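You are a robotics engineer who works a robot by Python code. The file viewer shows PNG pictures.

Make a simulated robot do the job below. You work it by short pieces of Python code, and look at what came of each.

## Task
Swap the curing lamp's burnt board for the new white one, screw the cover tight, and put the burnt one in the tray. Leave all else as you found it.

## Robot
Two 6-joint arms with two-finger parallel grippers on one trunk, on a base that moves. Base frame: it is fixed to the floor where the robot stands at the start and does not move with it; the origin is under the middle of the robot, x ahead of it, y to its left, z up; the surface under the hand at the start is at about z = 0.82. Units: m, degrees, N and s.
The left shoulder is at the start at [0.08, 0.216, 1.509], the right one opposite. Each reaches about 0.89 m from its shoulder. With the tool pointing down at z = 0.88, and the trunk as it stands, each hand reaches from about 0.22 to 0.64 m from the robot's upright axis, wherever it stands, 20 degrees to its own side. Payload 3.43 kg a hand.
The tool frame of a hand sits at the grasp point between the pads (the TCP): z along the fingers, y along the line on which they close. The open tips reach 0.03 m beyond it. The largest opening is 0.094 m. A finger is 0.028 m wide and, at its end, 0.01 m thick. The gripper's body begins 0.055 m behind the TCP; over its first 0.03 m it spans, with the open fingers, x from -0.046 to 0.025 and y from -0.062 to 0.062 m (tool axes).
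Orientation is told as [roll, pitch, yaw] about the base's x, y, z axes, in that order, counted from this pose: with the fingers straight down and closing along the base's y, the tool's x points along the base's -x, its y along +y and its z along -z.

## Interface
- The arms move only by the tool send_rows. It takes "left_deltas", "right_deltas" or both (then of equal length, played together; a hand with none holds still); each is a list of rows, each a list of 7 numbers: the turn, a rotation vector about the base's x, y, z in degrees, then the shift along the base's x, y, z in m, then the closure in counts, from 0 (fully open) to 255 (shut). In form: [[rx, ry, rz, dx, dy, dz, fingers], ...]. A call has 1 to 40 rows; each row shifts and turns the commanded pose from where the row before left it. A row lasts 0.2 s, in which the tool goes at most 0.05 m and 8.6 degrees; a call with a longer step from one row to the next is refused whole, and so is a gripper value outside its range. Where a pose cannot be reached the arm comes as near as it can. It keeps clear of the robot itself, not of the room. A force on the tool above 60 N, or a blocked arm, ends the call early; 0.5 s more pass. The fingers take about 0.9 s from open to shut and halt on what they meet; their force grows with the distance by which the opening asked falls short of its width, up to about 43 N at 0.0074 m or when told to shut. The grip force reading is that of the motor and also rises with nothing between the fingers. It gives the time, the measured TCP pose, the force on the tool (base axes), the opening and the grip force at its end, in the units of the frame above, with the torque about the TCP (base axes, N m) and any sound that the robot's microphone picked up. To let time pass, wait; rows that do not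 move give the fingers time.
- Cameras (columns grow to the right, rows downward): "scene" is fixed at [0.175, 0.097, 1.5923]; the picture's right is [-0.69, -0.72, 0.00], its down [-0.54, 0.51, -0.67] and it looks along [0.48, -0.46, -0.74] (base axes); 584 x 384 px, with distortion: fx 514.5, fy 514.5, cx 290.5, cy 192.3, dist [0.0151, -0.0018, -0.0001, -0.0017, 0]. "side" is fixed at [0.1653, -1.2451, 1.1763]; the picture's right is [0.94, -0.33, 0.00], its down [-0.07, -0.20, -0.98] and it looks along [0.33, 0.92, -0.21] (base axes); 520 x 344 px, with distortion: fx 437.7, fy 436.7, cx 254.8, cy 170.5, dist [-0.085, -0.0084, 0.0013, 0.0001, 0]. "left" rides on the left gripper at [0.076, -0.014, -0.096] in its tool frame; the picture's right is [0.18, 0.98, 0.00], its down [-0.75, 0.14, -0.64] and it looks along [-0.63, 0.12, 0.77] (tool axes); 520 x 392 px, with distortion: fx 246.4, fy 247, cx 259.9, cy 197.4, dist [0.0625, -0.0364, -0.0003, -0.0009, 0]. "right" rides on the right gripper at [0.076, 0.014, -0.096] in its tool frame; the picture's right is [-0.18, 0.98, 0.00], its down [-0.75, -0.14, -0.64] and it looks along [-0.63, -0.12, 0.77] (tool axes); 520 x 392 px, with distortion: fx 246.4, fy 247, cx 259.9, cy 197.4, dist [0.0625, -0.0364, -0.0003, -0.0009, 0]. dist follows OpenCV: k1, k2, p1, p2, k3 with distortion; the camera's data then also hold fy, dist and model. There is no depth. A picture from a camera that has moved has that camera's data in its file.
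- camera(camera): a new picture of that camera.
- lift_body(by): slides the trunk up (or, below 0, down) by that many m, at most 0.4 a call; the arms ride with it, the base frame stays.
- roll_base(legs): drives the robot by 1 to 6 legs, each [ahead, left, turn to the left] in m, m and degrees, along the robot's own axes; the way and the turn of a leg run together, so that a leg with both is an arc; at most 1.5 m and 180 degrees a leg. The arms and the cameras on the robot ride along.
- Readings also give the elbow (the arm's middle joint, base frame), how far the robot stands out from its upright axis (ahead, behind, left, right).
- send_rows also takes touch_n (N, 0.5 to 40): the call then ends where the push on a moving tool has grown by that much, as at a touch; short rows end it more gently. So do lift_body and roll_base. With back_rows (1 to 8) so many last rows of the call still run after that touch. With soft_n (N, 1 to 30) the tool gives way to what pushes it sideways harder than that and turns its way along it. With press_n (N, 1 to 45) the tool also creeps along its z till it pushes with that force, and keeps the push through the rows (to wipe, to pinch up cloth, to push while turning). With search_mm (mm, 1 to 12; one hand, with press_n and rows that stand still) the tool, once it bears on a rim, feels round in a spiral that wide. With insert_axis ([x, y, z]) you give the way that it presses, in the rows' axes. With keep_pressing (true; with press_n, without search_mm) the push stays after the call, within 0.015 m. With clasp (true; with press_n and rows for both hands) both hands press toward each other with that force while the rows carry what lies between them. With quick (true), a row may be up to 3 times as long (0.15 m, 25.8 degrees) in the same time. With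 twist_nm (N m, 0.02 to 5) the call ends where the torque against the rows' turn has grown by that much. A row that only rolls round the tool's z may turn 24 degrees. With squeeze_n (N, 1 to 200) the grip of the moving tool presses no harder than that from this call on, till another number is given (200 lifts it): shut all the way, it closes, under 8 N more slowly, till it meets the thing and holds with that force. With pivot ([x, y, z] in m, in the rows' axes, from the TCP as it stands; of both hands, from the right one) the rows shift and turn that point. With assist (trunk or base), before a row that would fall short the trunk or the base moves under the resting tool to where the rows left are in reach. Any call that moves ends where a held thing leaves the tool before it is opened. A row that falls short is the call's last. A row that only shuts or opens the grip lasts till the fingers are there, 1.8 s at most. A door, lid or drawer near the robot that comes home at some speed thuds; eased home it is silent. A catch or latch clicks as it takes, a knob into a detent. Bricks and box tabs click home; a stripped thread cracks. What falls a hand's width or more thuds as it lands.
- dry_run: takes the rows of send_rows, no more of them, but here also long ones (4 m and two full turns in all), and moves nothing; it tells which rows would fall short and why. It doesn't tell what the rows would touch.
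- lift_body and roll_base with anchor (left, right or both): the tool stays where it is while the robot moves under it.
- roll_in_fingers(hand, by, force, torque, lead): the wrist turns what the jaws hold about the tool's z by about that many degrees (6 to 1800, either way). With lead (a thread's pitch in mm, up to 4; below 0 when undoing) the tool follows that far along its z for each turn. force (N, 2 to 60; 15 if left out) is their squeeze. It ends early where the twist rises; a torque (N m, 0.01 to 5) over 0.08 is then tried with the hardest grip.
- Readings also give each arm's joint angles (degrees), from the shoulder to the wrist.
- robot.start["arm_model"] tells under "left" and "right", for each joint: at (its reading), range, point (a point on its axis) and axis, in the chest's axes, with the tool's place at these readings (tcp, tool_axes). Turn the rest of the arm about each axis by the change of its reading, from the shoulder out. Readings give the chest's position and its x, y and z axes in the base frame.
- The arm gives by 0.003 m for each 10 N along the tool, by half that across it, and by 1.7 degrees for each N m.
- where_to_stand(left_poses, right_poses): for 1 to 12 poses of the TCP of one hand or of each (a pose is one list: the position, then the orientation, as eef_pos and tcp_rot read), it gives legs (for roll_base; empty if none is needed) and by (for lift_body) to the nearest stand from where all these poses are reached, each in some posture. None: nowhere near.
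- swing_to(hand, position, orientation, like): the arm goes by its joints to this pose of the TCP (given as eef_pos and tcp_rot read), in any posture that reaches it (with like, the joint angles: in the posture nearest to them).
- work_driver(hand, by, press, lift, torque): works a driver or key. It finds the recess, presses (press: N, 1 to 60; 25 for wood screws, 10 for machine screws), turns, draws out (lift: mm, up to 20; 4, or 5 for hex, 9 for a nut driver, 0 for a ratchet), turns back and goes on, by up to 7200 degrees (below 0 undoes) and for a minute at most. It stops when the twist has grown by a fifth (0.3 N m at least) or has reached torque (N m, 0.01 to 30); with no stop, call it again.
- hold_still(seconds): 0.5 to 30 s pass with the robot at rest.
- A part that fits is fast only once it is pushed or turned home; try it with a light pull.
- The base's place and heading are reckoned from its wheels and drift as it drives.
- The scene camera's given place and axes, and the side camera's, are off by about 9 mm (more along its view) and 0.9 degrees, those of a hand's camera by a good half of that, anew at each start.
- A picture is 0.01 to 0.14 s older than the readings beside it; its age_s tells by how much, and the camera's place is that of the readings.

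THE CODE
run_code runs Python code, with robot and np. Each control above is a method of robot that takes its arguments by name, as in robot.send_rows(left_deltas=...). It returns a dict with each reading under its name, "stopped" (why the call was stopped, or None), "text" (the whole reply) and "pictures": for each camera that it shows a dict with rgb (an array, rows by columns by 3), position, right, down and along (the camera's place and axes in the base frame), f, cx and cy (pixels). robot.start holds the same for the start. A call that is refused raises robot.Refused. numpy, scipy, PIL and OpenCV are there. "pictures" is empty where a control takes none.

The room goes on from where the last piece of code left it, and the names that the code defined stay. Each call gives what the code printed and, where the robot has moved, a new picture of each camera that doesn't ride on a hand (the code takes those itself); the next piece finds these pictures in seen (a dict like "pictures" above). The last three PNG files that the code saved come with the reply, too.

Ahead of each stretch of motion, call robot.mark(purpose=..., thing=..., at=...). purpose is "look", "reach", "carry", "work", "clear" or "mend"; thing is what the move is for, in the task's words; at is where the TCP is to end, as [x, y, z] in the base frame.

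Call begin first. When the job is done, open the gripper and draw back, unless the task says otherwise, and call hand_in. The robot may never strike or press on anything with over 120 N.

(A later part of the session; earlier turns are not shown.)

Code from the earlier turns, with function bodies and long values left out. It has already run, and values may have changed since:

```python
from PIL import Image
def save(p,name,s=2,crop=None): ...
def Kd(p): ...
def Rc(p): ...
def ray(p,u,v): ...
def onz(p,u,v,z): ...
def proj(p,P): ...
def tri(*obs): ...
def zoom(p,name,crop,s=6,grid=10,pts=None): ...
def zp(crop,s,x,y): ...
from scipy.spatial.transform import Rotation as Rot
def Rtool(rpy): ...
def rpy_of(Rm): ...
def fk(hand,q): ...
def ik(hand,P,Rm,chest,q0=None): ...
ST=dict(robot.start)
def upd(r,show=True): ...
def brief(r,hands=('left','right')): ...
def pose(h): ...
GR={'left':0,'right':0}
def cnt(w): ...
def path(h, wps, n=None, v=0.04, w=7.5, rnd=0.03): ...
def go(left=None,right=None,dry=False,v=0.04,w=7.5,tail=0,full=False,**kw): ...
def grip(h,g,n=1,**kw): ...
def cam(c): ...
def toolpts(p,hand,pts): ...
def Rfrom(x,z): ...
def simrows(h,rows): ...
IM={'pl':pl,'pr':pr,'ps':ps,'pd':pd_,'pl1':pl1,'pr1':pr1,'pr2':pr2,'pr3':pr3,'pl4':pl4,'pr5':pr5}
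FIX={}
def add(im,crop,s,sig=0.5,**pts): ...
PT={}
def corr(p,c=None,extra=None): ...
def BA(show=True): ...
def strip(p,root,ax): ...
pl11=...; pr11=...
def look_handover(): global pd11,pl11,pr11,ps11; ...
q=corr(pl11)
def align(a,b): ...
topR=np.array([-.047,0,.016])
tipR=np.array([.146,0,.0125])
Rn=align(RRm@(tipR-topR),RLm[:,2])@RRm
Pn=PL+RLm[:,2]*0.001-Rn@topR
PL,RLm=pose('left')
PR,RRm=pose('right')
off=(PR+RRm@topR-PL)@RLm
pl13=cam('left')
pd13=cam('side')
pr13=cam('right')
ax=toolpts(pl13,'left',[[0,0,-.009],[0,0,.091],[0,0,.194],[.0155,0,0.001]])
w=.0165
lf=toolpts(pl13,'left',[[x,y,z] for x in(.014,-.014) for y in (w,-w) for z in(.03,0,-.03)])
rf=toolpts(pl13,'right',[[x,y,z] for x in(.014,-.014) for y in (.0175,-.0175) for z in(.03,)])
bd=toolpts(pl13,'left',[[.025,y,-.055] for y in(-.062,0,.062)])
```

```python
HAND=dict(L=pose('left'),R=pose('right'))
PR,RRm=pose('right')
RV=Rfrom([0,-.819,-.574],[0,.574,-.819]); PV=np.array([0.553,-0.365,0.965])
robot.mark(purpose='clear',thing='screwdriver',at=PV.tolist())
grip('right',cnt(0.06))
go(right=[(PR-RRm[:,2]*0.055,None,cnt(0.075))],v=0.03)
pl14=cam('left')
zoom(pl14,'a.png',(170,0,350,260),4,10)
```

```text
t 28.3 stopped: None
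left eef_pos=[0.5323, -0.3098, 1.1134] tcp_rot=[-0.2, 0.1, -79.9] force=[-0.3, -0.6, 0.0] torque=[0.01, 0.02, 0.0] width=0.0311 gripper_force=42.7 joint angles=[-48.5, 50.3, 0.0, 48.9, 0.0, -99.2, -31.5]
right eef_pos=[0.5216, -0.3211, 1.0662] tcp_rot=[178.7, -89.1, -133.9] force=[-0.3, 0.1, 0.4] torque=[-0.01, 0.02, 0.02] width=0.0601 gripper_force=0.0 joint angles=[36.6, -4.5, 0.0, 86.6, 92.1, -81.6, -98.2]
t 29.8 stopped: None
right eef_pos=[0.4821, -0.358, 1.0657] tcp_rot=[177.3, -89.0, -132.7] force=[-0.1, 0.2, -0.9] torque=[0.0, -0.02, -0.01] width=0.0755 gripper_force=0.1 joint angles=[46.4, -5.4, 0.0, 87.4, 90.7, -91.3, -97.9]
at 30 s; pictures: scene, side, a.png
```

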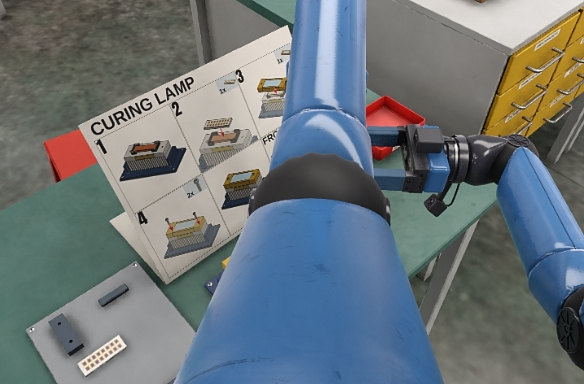

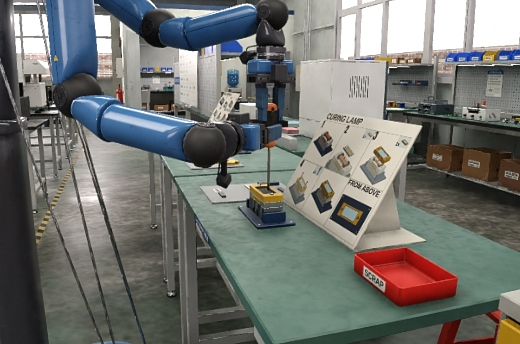

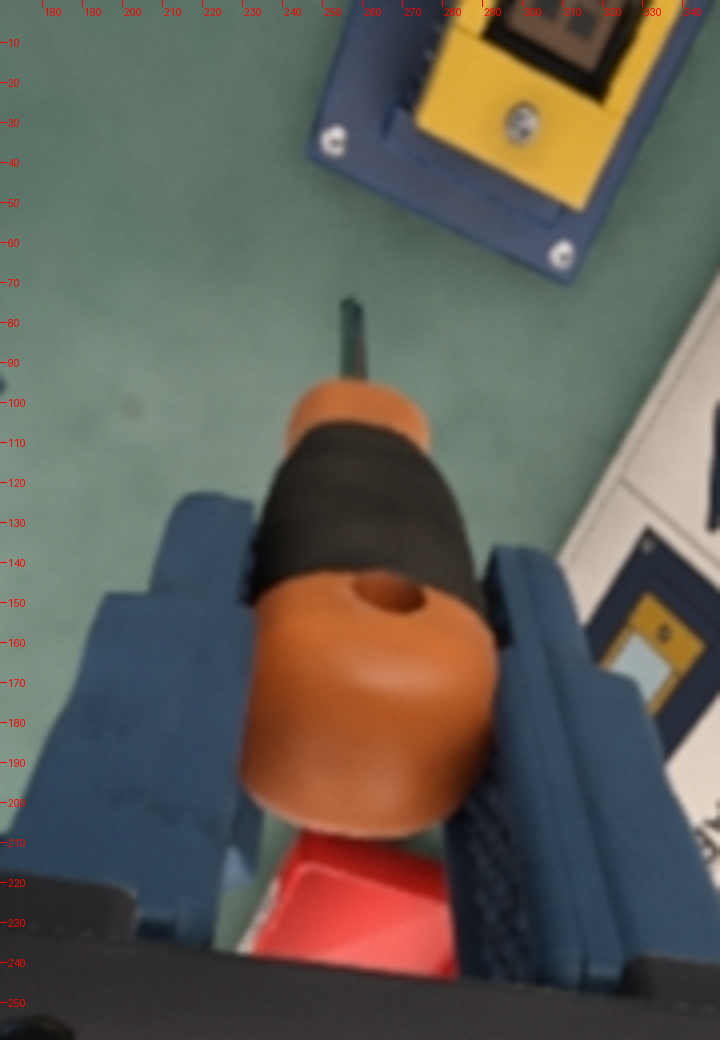

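```python
TIP=np.array([0.002,-0.001,0.194])
RL=Rtool([0,0,-80])
tgt=PT['sR']+[0,0,0.012]-RL@TIP
wr=[(PV,RV,0)]
for P,Rm,q,e in simrows('right',path('right',wr))[::2]: print(P.round(3),(P+Rm@[0,.055,.03]).round(3),(P+Rm@[0,-.055,.03]).round(3),q,e)
robot.mark(purpose='reach',thing='cover screw',at=(tgt-[0,0,.006]).round(4).tolist())
go(left=[(tgt,RL,None)],right=wr)
pl15=cam('left');pr15=cam('right');pd15=cam('side')
tp=toolpts(pl15,'left',[TIP])
zoom(pl15,'a.png',(205,0,315,110),9,10)
zoom(pr15,'b.png',(190,60,350,210),7,10)
zoom(pd15,'c.png',(240,160,300,210),14,10)
print(proj(corr(pr15),[tp[0],PT['sR'],PT['sL']]),proj(corr(pl15),[tp[0],PT['sR']]))
```

```text
[ 0.485 -0.358  1.061] [ 0.466 -0.299  1.059] [ 0.546 -0.374  1.061] [ 46.   -3.9   0.   86.3  88.2 -92.3 -98.6] 0.0
[ 0.499 -0.36   1.042] [ 0.471 -0.304  1.031] [ 0.561 -0.367  1.039] [  43.4    1.4    0.    83.8   77.3  -96.4 -100.5] 0.0
[ 0.514 -0.361  1.021] [ 0.477 -0.314  1.003] [ 0.576 -0.36   1.014] [  39.4    7.     0.    80.6   65.3  -99.7 -103.2] 0.0
[ 0.529 -0.363  1.   ] [ 0.484 -0.325  0.977] [ 0.589 -0.354  0.987] [  34.6   12.3    0.    76.6   53.  -101.9 -106.5] 0.0
[ 0.543 -0.364  0.979] [ 0.492 -0.338  0.954] [ 0.601 -0.35   0.959] [  29.3   17.5    0.    71.2   40.3 -102.7 -110.3] 0.0
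[ 0.553 -0.365  0.965] [ 0.498 -0.348  0.94 ] [ 0.608 -0.348  0.94 ] [  25.6   20.9    0.    66.6   32.  -102.2 -112.8] 0.0
t 32.6 stopped: None
left eef_pos=[0.5603, -0.2634, 1.1068] tcp_rot=[-0.2, 0.1, -79.9] force=[0.3, -0.2, -0.7] torque=[0.04, 0.01, 0.0] width=0.0311 gripper_force=43.2 joint angles=[-43.5, 47.0, 0.0, 53.8, 0.0, -100.8, -36.5]
right eef_pos=[0.5534, -0.3635, 0.9674] tcp_rot=[0.5, -34.9, 89.6] force=[0.9, -0.1, 0.3] torque=[0.03, 0.04, 0.01] width=0.0917 gripper_force=0.1 joint angles=[25.5, 20.8, 0.0, 67.3, 32.0, -102.9, -112.2]
[[267.52352982 171.29223771]
 [264.57744951 158.30798848]
 [271.77175257 188.7123602 ]] [[258.47735377  73.09872717]
 [259.65024411  69.99978351]]
at 33 s; pictures: scene, side, a.png, b.png, c.png
```

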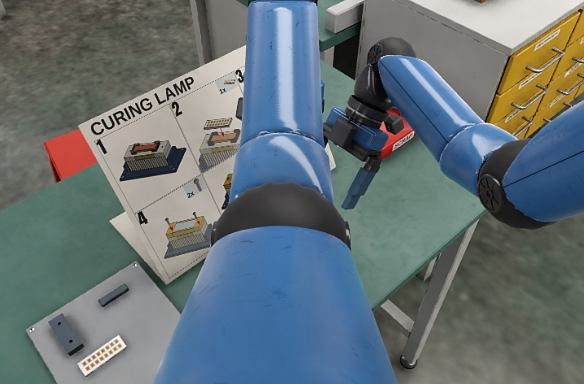

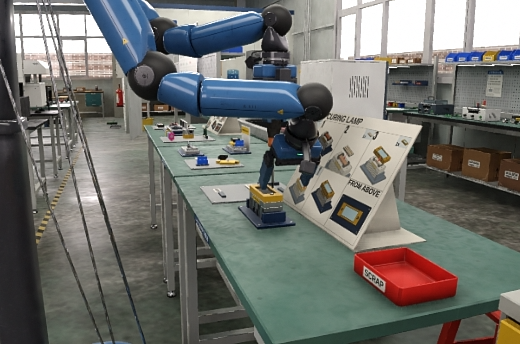

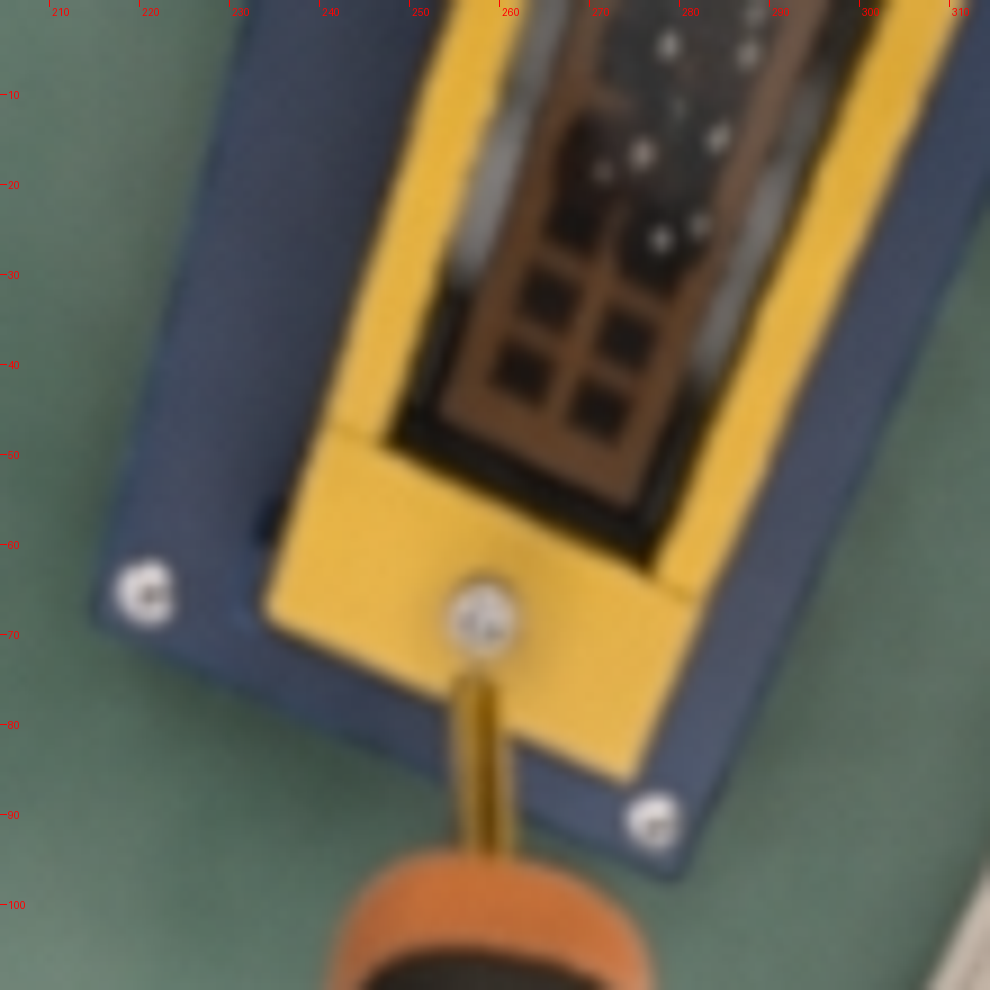

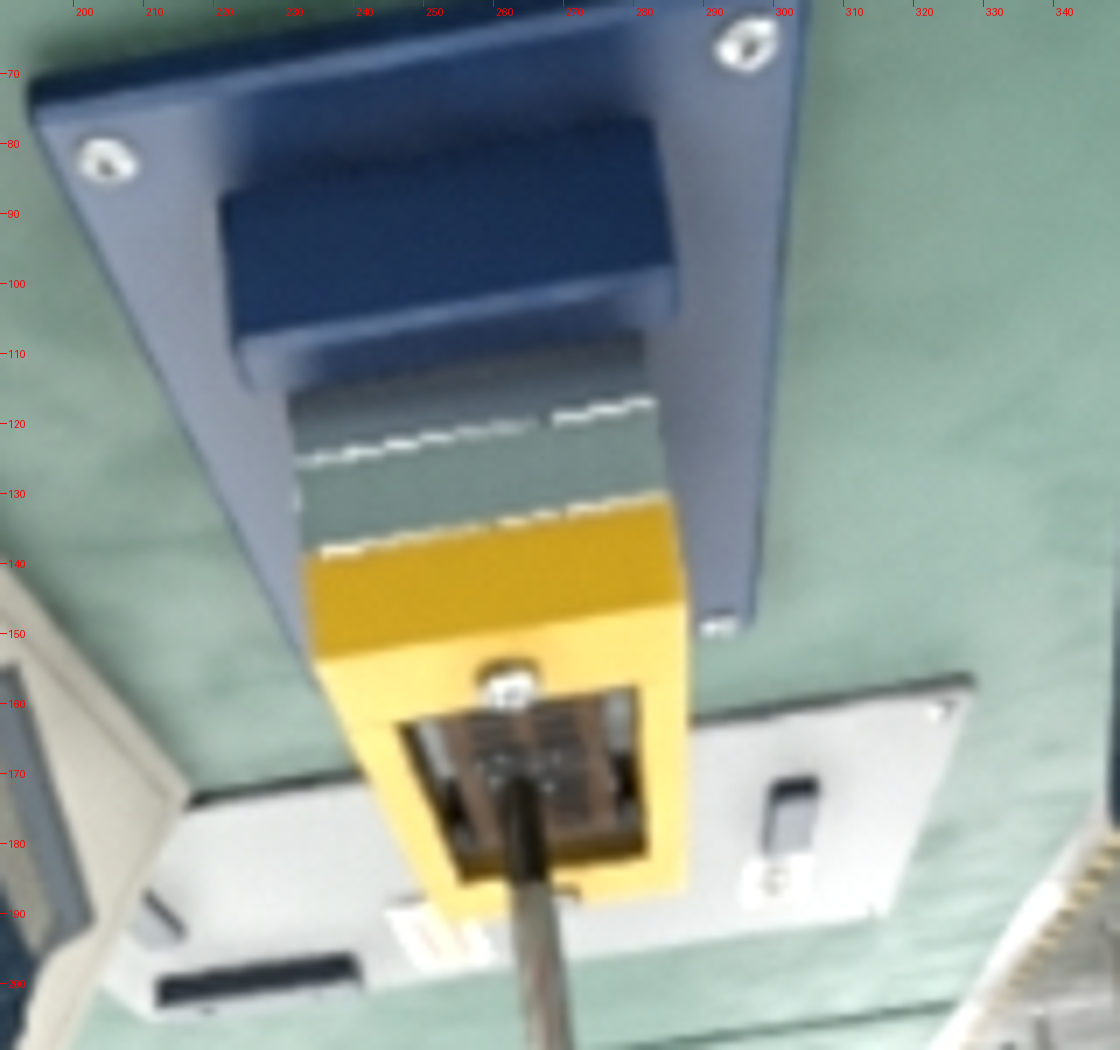

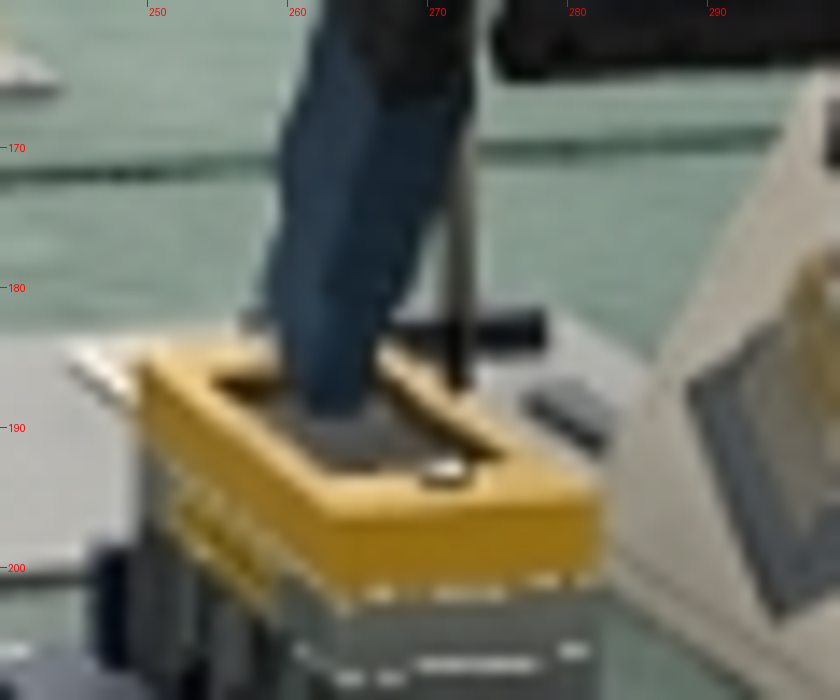

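```python
IM['pl15']=pl15; IM['pr15']=pr15
add('pl15',(205,0),9,sR=(483,619),pNR=(146,593),pFR=(654,822),cNR=(262,618),cFR=(632,788))
add('pr15',(190,60),7,sR=(511,691),pFR=(107,160),pNR=(746,43),pNL=(718,626),cFR=(316,662),cNR=(688,598))
add('pl15',(0,0),1,0.7,tip3=(257.7,74.2)); add('pr15',(190,60),7,0.7,tip3=(520,772)); add('pd',(240,160),14,0.7,tip3=(457,398))
BA()
s_=tri((corr(pl15),*zp((205,0),9,483,619)),(corr(pr15),*zp((190,60),7,511,691)))
t_=tri((corr(pl15),257.2,73.7),(corr(pr15),*zp((190,60),7,520,772)))
print(s_,t_,t_[0]-s_[0],PT['tip3']-PT['sR'])
PL,RLm=pl15['L']; print((t_[0]-PL)@RLm)
q=corr(pr15)
for xy,ref in[((305,556),'cFR'),((671,498),'cNR')]:
    o,r=ray(q,*zp((190,60),7,*xy)); print(o+r*(PT[ref][1]-o[1])/r[1])
```

```text
left [0.4 2.7 3. ] [-0.53  0.01 -0.04]
right [-2.5 -2.8  4. ] [0.17 0.36 0.09]
scene [0.7 6.3 2.1] [ 0.12  0.14 -0.18]
side [ 3.6 -0.4  1.3] [ 0.14  0.   -0.49]
base [-0.0009 -0.0009  0.0008] table 0.8212 rms 0.4901043474014253
[('pl11', 'g3', array([ 2.4, -7.7])), ('pl4', 'cNR', array([-0.1, -1.1])), ('ps', 't2', array([ 0.4, -2. ]))]
{'blk0': [0.4624, -0.4983, 0.8304], 'blk1': [0.4481, -0.5264, 0.8266], 'cFL': [0.5887, -0.1491, 0.8964], 'cFR': [0.5847, -0.2729, 0.8955], 'cNL': [0.5388, -0.1475, 0.8956], 'cNR': [0.5349, -0.2711, 0.8949], 'h1': [0.6682, 0.0906, 0.8384], 'h2': [0.7078, 0.0889, 0.8391], 'kFL': [0.7369, 0.125, 0.8276], 'kFR': [0.7281, -0.059, 0.83], 'lFL': [0.6251, 0.093, 0.8318], 'lFR': [0.6238, 0.0394, 0.8318], 'lNL': [0.6149, 0.0934, 0.8316], 'lNR': [0.6138, 0.0397, 0.8318], 'pFL': [0.6069, -0.1301, 0.8299], 'pFR': [0.601, -0.2933, 0.8301], 'pNL': [0.5231, -0.1269, 0.8306], 'pNR': [0.5171, -0.2906, 0.8303], 'root0': [0.4432, -0.5843, 0.8343], 'root1': [0.4036, -0.6008, 0.8352], 'sL': [0.5635, -0.1593, 0.8992], 'sR':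 [0.5601, -0.2608, 0.8989], 'spA': [0.473, -0.4003, 0.8212], 'spB': [0.5418, -0.4417, 0.8212], 'spC': [0.5022, -0.5272, 0.8212], 'spD': [0.3989, -0.6198, 0.8212], 't1': [0.6012, -0.6149, 0.8293], 't2': [0.6017, -0.6149, 0.848], 't3': [0.5992, -0.6858, 0.8482], 't4': [0.5986, -0.6865, 0.8291], 'tc': [0.3764, -0.7416, 0.8212], 'tip0': [0.4662, -0.484, 0.8259], 'tip1': [0.4557, -0.5124, 0.8241], 'tip2': [0.5424, -0.3487, 0.9151], 'tip3': [0.56, -0.2631, 0.9117]}
(array([ 0.55982834, -0.26061288,  0.89848394]), [0.0011, 0.0011]) (array([ 0.5597594 , -0.26299705,  0.91137926]), [0.0012, 0.0012]) [-6.89361978e-05 -2.38417027e-03  1.28953228e-02] [-3.41891260e-05 -2.28097023e-03  1.27929716e-02]
[1.50433287e-04 2.20596488e-04 1.95421719e-01]
[ 0.58524646 -0.272867    0.87972162]
[ 0.53564556 -0.27105481  0.87992794]
at 33 s; pictures: none, as the robot has not moved
```

```python
def nudge(h,d,n=1,**kw):
    r=upd(robot.send_rows(**{h+'_deltas':[[0,0,0,*[float(x)/n for x in d],GR[h]]]*n},**kw),False); brief(r,[h]); 
    ex=[l for l in r['text'].split('\n') if not any(l.startswith(k) for k in('t:','left_','right_','left joints','right joints','trunk','robot x','stands','chest'))]
    if ex: print(ex)
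    return r
def extra(r): print([l for l in r['text'].split('\n') if not any(l.startswith(k) for k in('t:','left_','right_','left joints','right joints','trunk','robot x','stands','chest'))])
TIP=np.array([0.0002,0.0002,0.1952])
nudge('left',(0,0.0023,-0.007))
pl16=cam('left');pr16=cam('right'); P_sR=pose('left')
robot.mark(purpose='work',thing='cover screw',at=P_sR[0].round(4).tolist())
r=upd(robot.work_driver(hand='left',by=-1440,press=10,lift=4),False); brief(r,['left']); extra(r)
pl17=cam('left');pr17=cam('right')
def pair(ps_,crop,s,name):
    ims=[]
    for p in ps_:
        zoom(p,'_t.jpg',crop,s,10); ims.append(np.asarray(Image.open('_t.jpg')))
    Image.fromarray(np.hstack(ims)).save(name)
pair([pl16,pl17],(225,35,295,105),8,'a.png'); pair([pr16,pr17],(228,130,298,200),8,'b.png')
```

```text
t 33.8 stopped: None
left eef_pos=[0.5636, -0.2609, 1.1] tcp_rot=[-0.2, 0.1, -79.9] force=[-0.7, 0.8, -0.4] torque=[-0.05, -0.03, -0.01] width=0.0311 gripper_force=43.0 joint angles=[-43.3, 46.6, 0.0, 53.5, 0.0, -100.1, -36.6]
t 97.6 stopped: None
left eef_pos=[0.559, -0.2599, 1.0961] tcp_rot=[0.2, 0.4, 83.1] force=[-1.1, -0.2, -0.7] torque=[-0.01, -0.03, -0.05] width=0.0308 gripper_force=42.6 joint angles=[-43.4, 45.7, 0.0, 54.3, 0.3, -100.1, 126.5]
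['turned: -575.0']
at 98 s; pictures: scene, side, a.png, b.png
```

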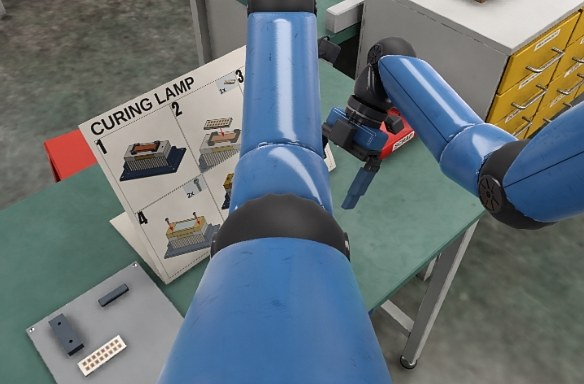

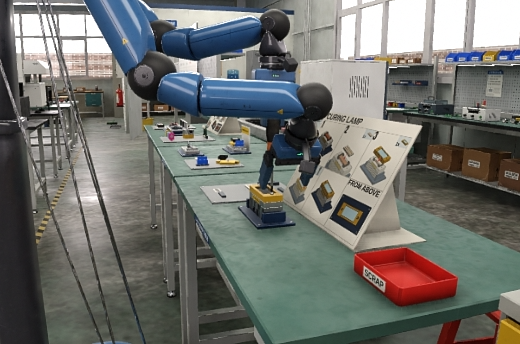

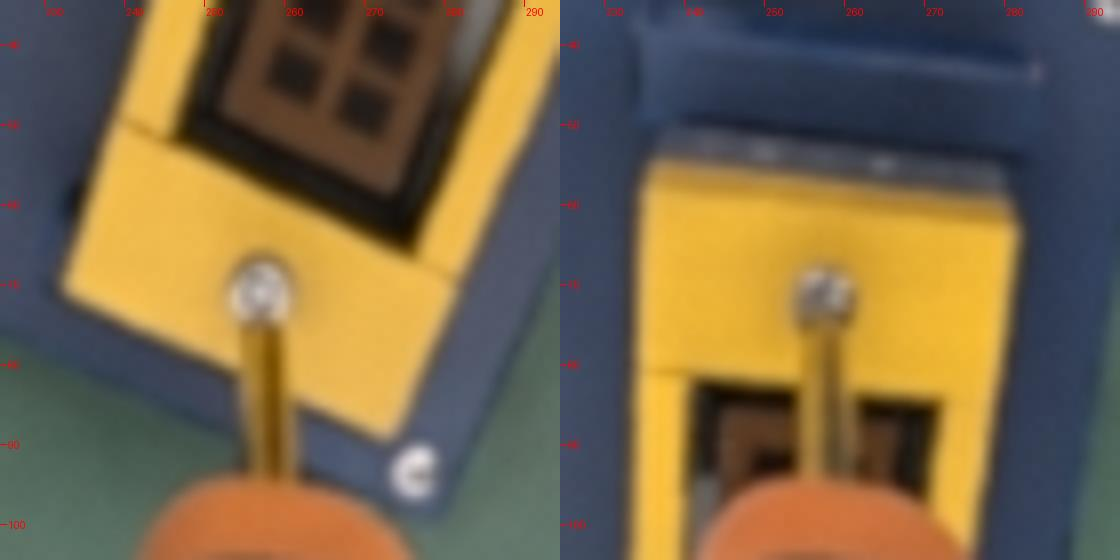

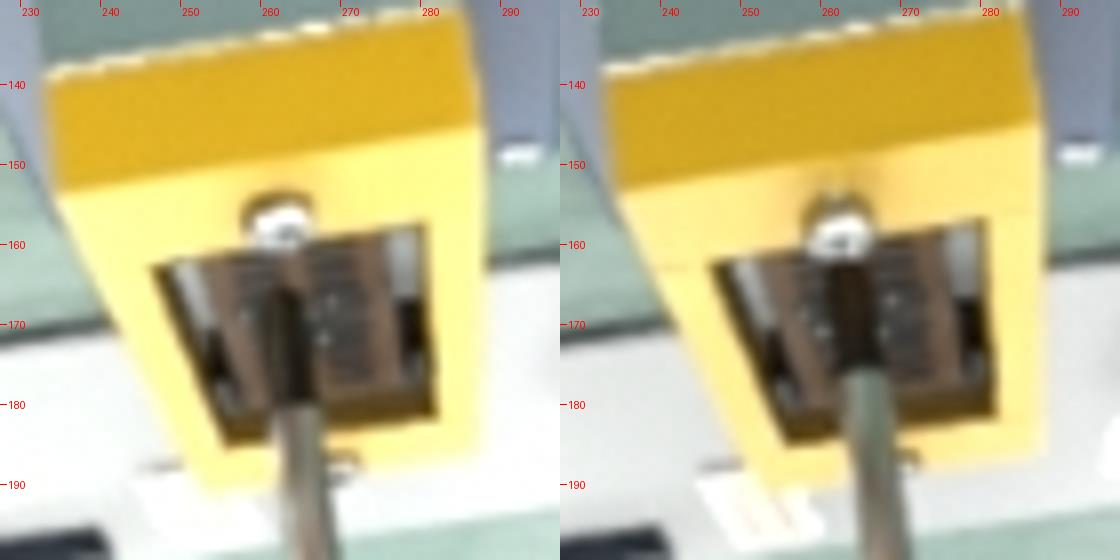

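```python
import time
t0=time.time()
r=upd(robot.work_driver(hand='left',by=-2500,press=10,lift=4),False); brief(r,['left']); extra(r)
print(time.time()-t0)
pl18=cam('left');pr18=cam('right')
pair([pl17,pl18],(225,35,295,105),8,'a.png'); pair([pr16,pr17,pr18],(245,140,285,190),10,'b.png')
```

```text
t 144.9 stopped: None
left eef_pos=[0.5581, -0.2599, 1.0971] tcp_rot=[0.1, 0.1, 63.9] force=[-0.2, 0.6, -0.6] torque=[0.01, 0.03, -0.01] width=0.0308 gripper_force=43.0 joint angles=[-43.4, 45.6, 0.0, 55.0, 0.3, -100.6, 107.2]
['turned: -912.0']
58.49596095085144
at 145 s; pictures: scene, side, a.png, b.png
```

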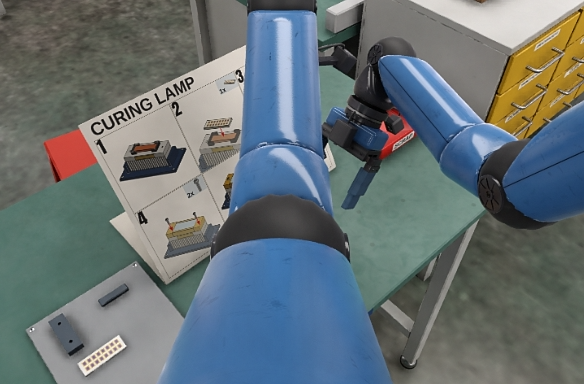

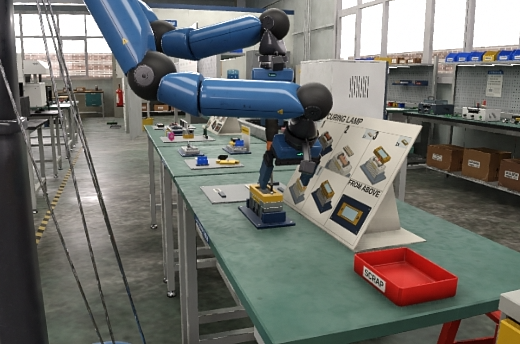

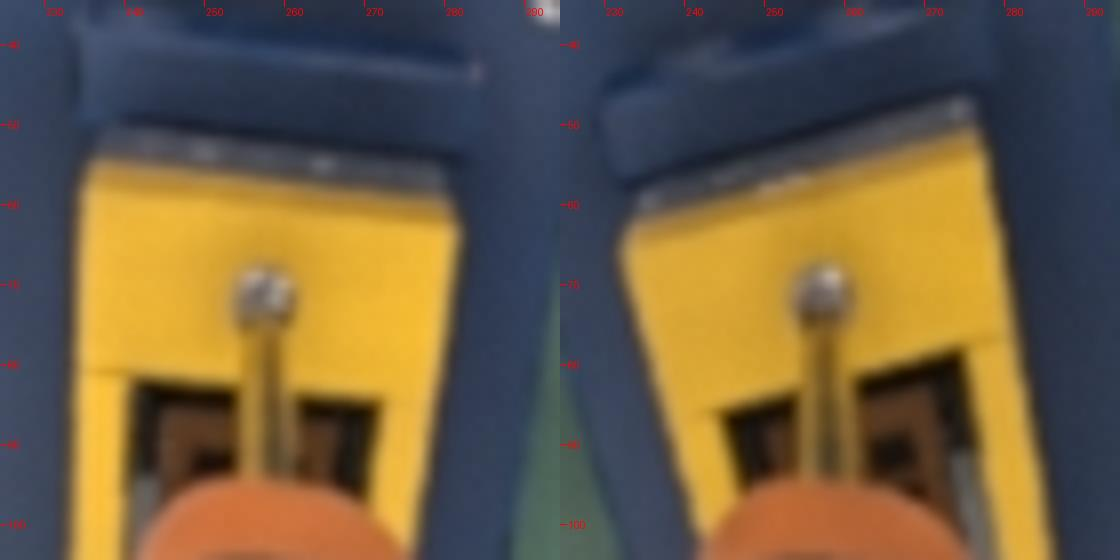

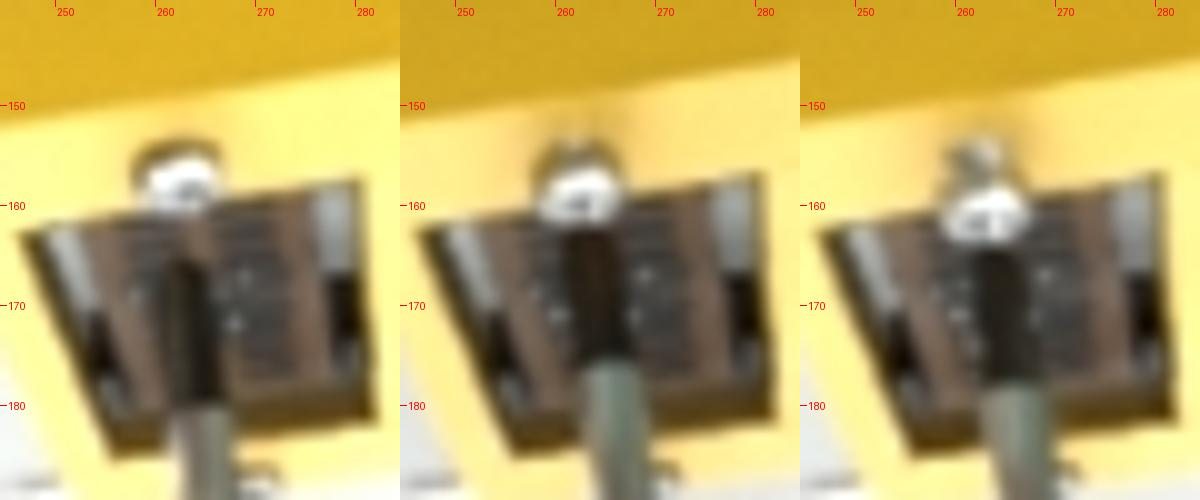

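```python
r=upd(robot.work_driver(hand='left',by=-1500,press=10,lift=4),False); brief(r,['left']); extra(r)
pl19=cam('left');pr19=cam('right')
pair([pr16,pr18,pr19],(245,140,285,190),10,'b.png')
```

```text
t 195.5 stopped: None
left eef_pos=[0.5601, -0.2594, 1.0978] tcp_rot=[0.2, 0.3, 78.1] force=[0.7, 0.2, -0.3] torque=[0.02, 0.03, 0.02] width=0.0308 gripper_force=43.2 joint angles=[-43.3, 45.6, 0.0, 55.0, 0.5, -100.6, 121.5]
['turned: -938.0']
at 196 s; pictures: scene, side, b.png
```

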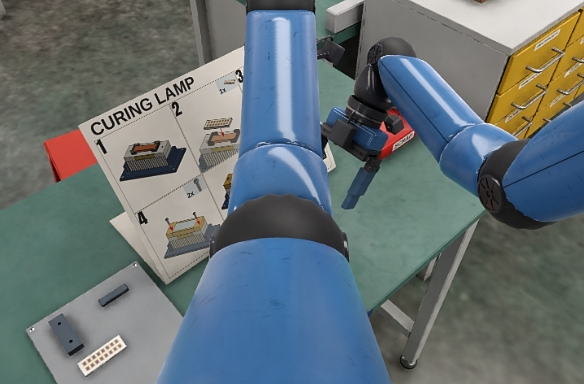

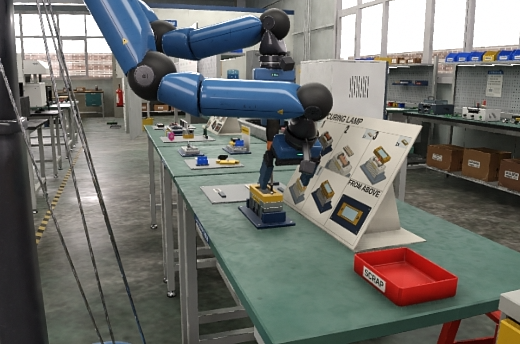

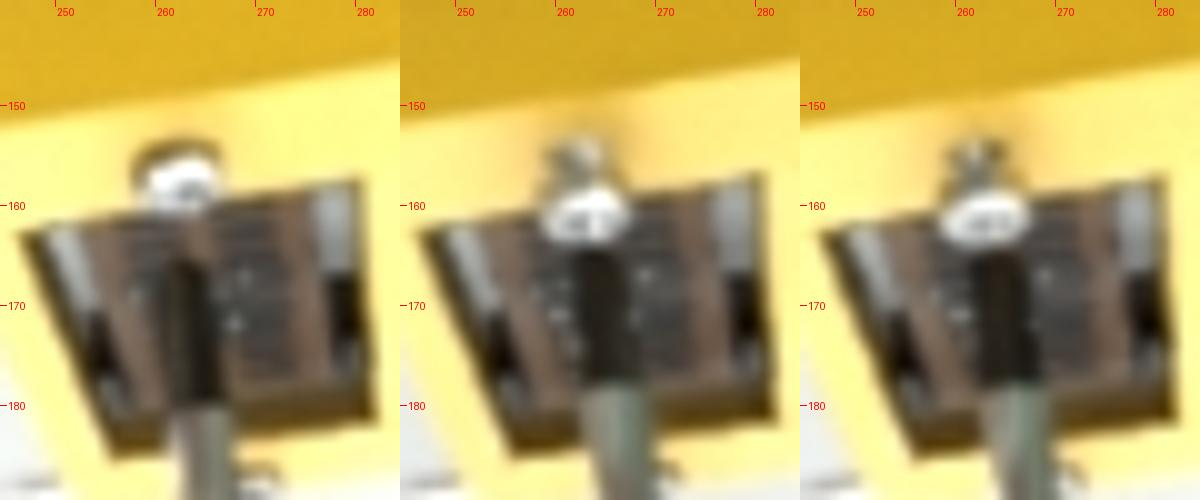

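```python
PL,RLm=pose('left')
tgt=PT['sL']+[0,0,0.009]-RL@TIP
robot.mark(purpose='reach',thing='cover screw',at=tgt.round(4).tolist())
go(left=[(PL+[0,0,0.012],Rtool([0,0,70]),None),(tgt+[0,0,0.008],Rtool([0,0,-65]),None),(tgt,RL,None)],w=8.2,v=0.02)
pl20=cam('left');pr20=cam('right');pd20=cam('side')
tp=toolpts(pl20,'left',[TIP])
zoom(pl20,'a.png',(205,10,315,120),9,10)
zoom(pr20,'b.png',(235,150,305,220),14,10)
zoom(pd20,'c.png',(240,160,300,210),14,10)
print(proj(corr(pr20),[tp[0],PT['sL']]),proj(corr(pl20),[tp[0],PT['sL']]))
```

```text
t 200.1 stopped: None
left eef_pos=[0.5638, -0.1591, 1.1041] tcp_rot=[-0.2, -0.1, -80.3] force=[-0.8, 0.4, -0.9] torque=[0.03, 0.01, 0.02] width=0.0308 gripper_force=43.3 joint angles=[-35.3, 34.1, 0.0, 77.1, 0.2, -111.2, -44.9]
[[272.16842077 195.74143293]
 [271.12177505 188.90353236]] [[259.48518653  74.88019769]
 [259.68049606  72.44116761]]
at 200 s; pictures: scene, side, a.png, b.png, c.png
```

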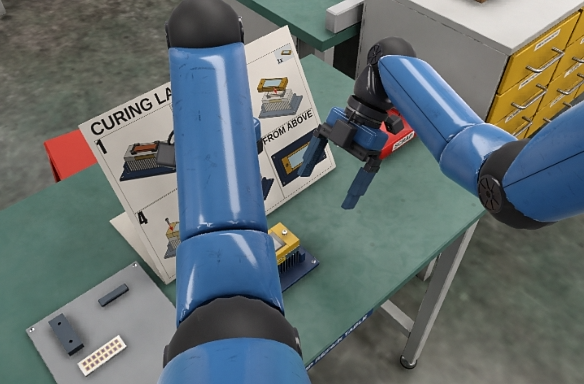

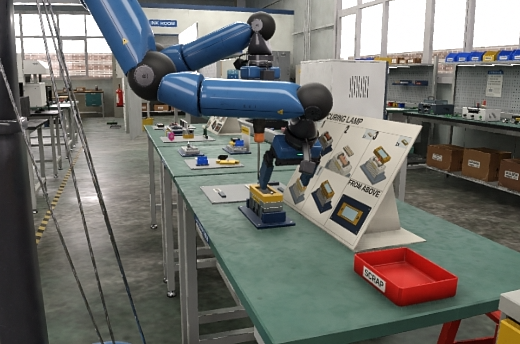

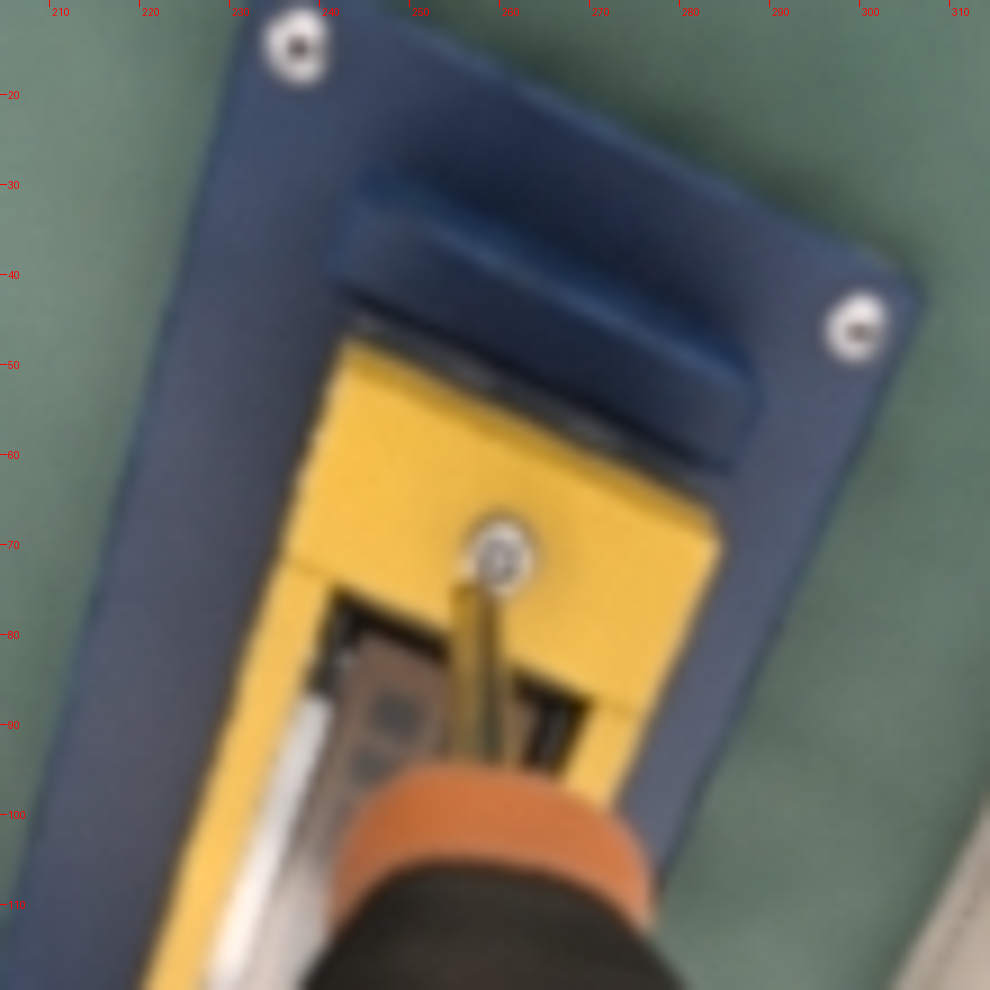

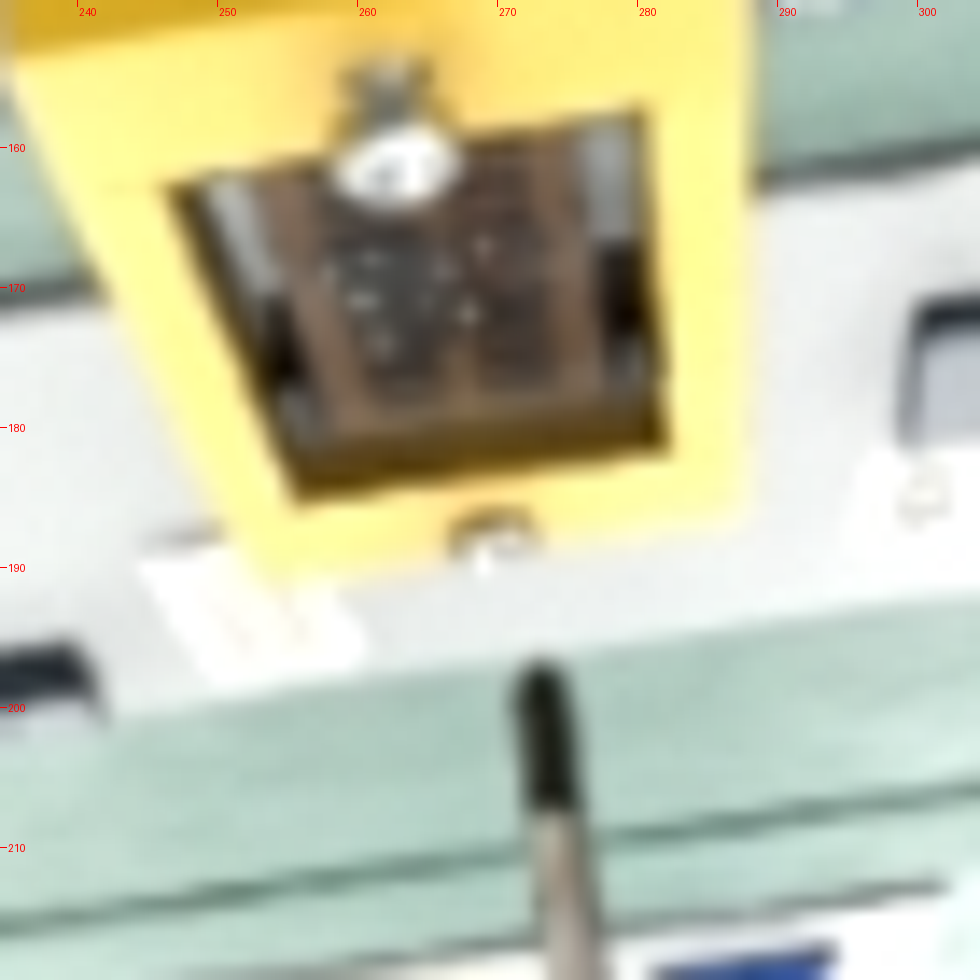

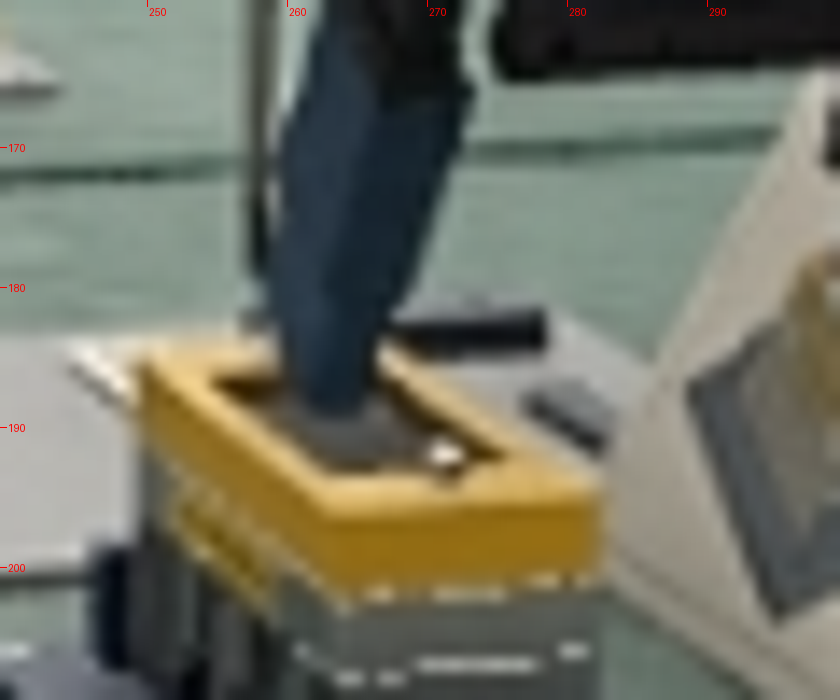

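```python
def offs(plx,prx,sl,sr,tr,tl=(257.2,73.7)):
    s_=tri((corr(plx),*sl),(corr(prx),*sr)); t_=tri((corr(plx),*tl),(corr(prx),*tr))
    print('screw',s_,'tip',t_,'d',(t_[0]-s_[0]).round(4)); return t_[0]-s_[0]
d=offs(pl20,pr20,(260.1,71.3),(269.8,188.7),(273.1,196.4))
nudge('left',-d+[0,0,0.005])
pl21=cam('left');pr21=cam('right'); P_sL=pose('left')
zoom(pl21,'a.png',(225,35,295,105),10,10); zoom(pr21,'b.png',(245,170,295,220),14,10)
```

```text
screw (array([ 0.56449274, -0.15835984,  0.8982312 ]), [0.0008, 0.0008]) tip (array([ 0.56141492, -0.15892548,  0.90983372]), [0.0008, 0.0008]) d [-0.0031 -0.0006  0.0116]
t 200.6 stopped: None
left eef_pos=[0.5658, -0.1588, 1.0985] tcp_rot=[-0.2, 0.0, -80.2] force=[-0.3, 0.5, -0.9] torque=[0.0, 0.0, -0.02] width=0.0308 gripper_force=43.5 joint angles=[-35.2, 34.3, 0.0, 75.6, 0.2, -110.1, -45.0]
at 201 s; pictures: scene, side, a.png, b.png
```

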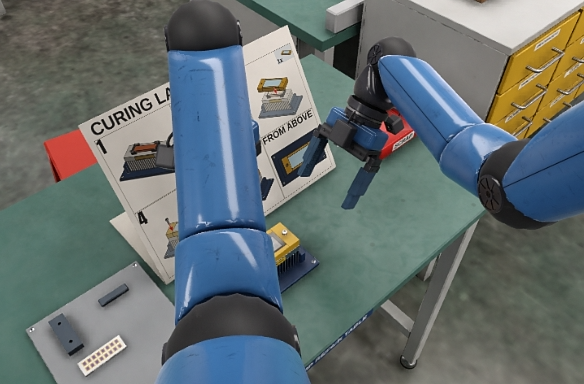

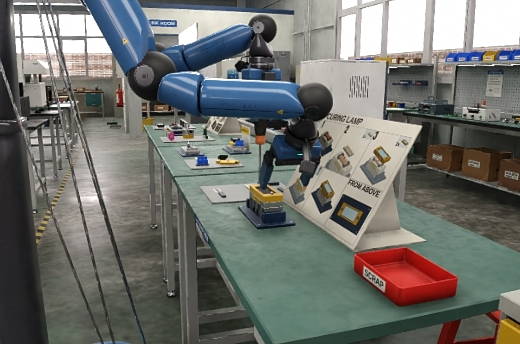

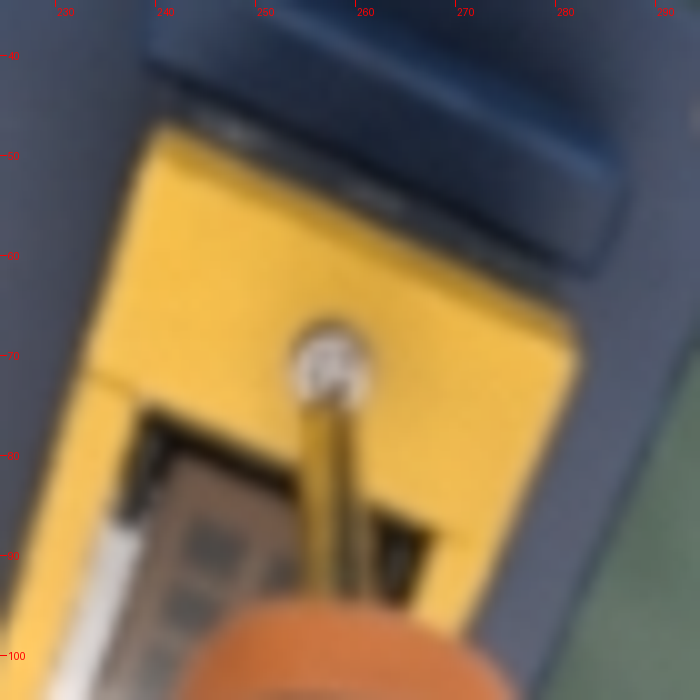

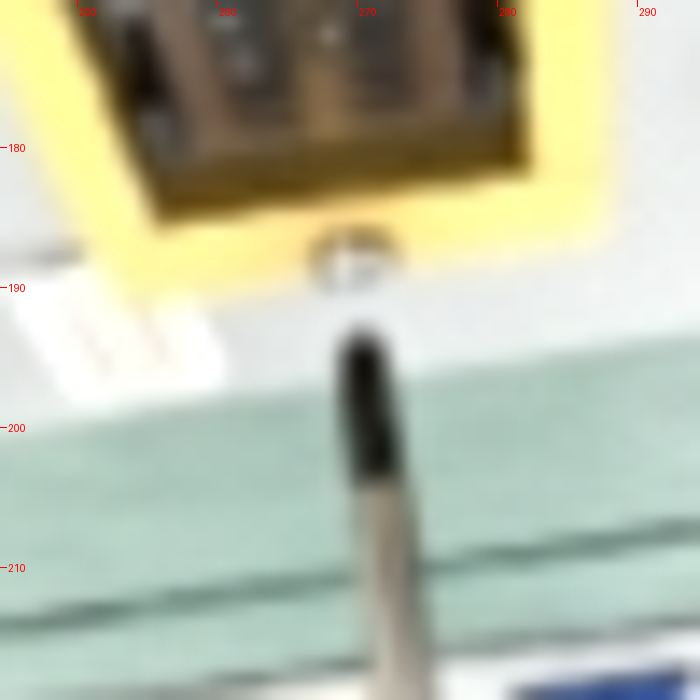

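```python
robot.mark(purpose='work',thing='cover screw',at=P_sL[0].round(4).tolist())
tot=0; shots=[pr21]
for i in range(2):
    r=upd(robot.work_driver(hand='left',by=-(2000-tot),press=10,lift=4),False); brief(r,['left']); extra(r)
    tot+=-r['turned']; shots.append(cam('right'))
    if r['stopped'] or abs(r['turned'])<300: break
print(tot)
pair(shots,(255,175,285,215),13,'b.png')
```

```text
t 255.6 stopped: None
left eef_pos=[0.5611, -0.1573, 1.096] tcp_rot=[0.2, 0.4, 101.0] force=[0.0, 0.5, -0.1] torque=[0.01, 0.0, -0.02] width=0.0308 gripper_force=43.1 joint angles=[-35.2, 33.4, 0.0, 76.8, 0.5, -110.0, 136.4]
['turned: -483.0']
t 303.6 stopped: None
left eef_pos=[0.5625, -0.1583, 1.0983] tcp_rot=[0.4, 0.2, 81.3] force=[0.5, -1.3, -1.9] torque=[0.04, 0.0, 0.01] width=0.0308 gripper_force=43.0 joint angles=[-35.2, 33.9, 0.0, 76.3, 0.4, -110.5, 116.6]
['turned: -912.0']
1395.0
at 304 s; pictures: scene, side, b.png
```

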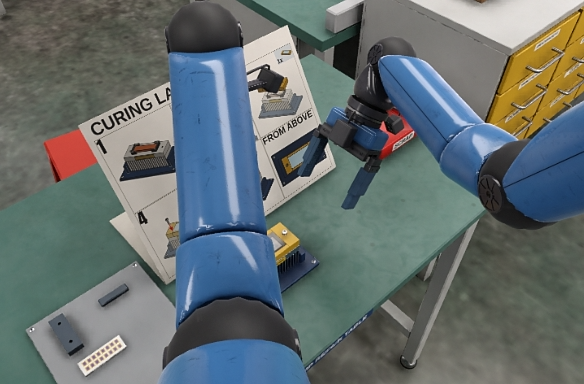

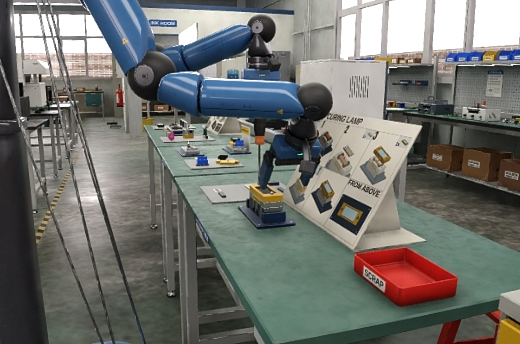

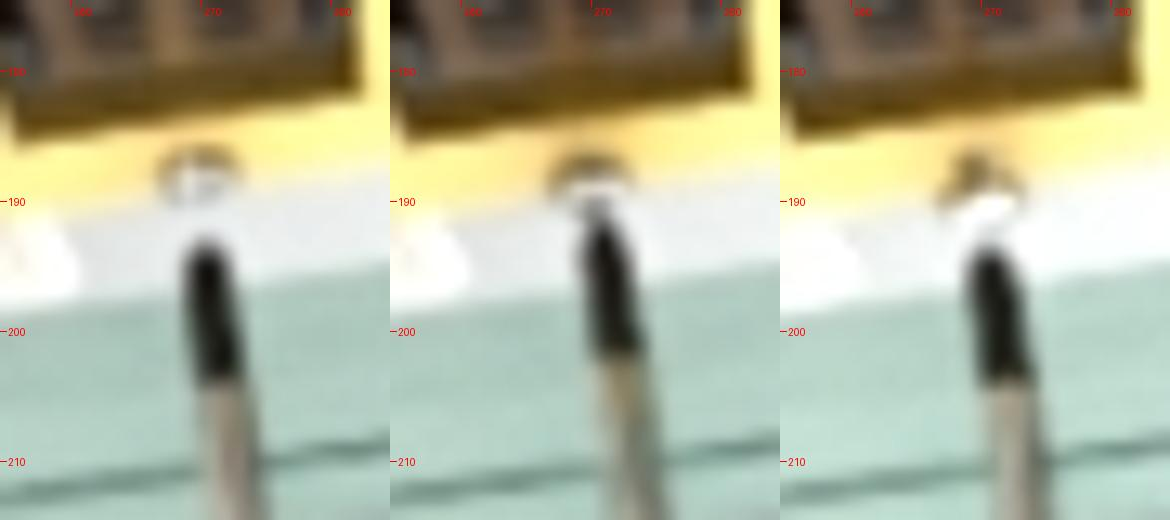

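```python
r=upd(robot.work_driver(hand='left',by=-720,press=10,lift=4),False); brief(r,['left']); extra(r)
shots.append(cam('right')); pl22=cam('left')
pair([shots[0],shots[2],shots[3]],(255,175,285,215),13,'b.png')
zoom(pl22,'a.png',(180,0,340,140),7,10)
```

```text
t 322.8 stopped: it comes no further out
left eef_pos=[0.5631, -0.1576, 1.0979] tcp_rot=[0.3, 0.2, 73.4] force=[-0.3, -1.0, -0.5] torque=[-0.02, -0.02, 0.01] width=0.0308 gripper_force=43.0 joint angles=[-35.4, 33.7, 0.0, 76.5, 0.2, -110.4, 108.8]
['turned: -365.0', 'stopped: it comes no further out']
at 323 s; pictures: scene, side, b.png, a.png
```

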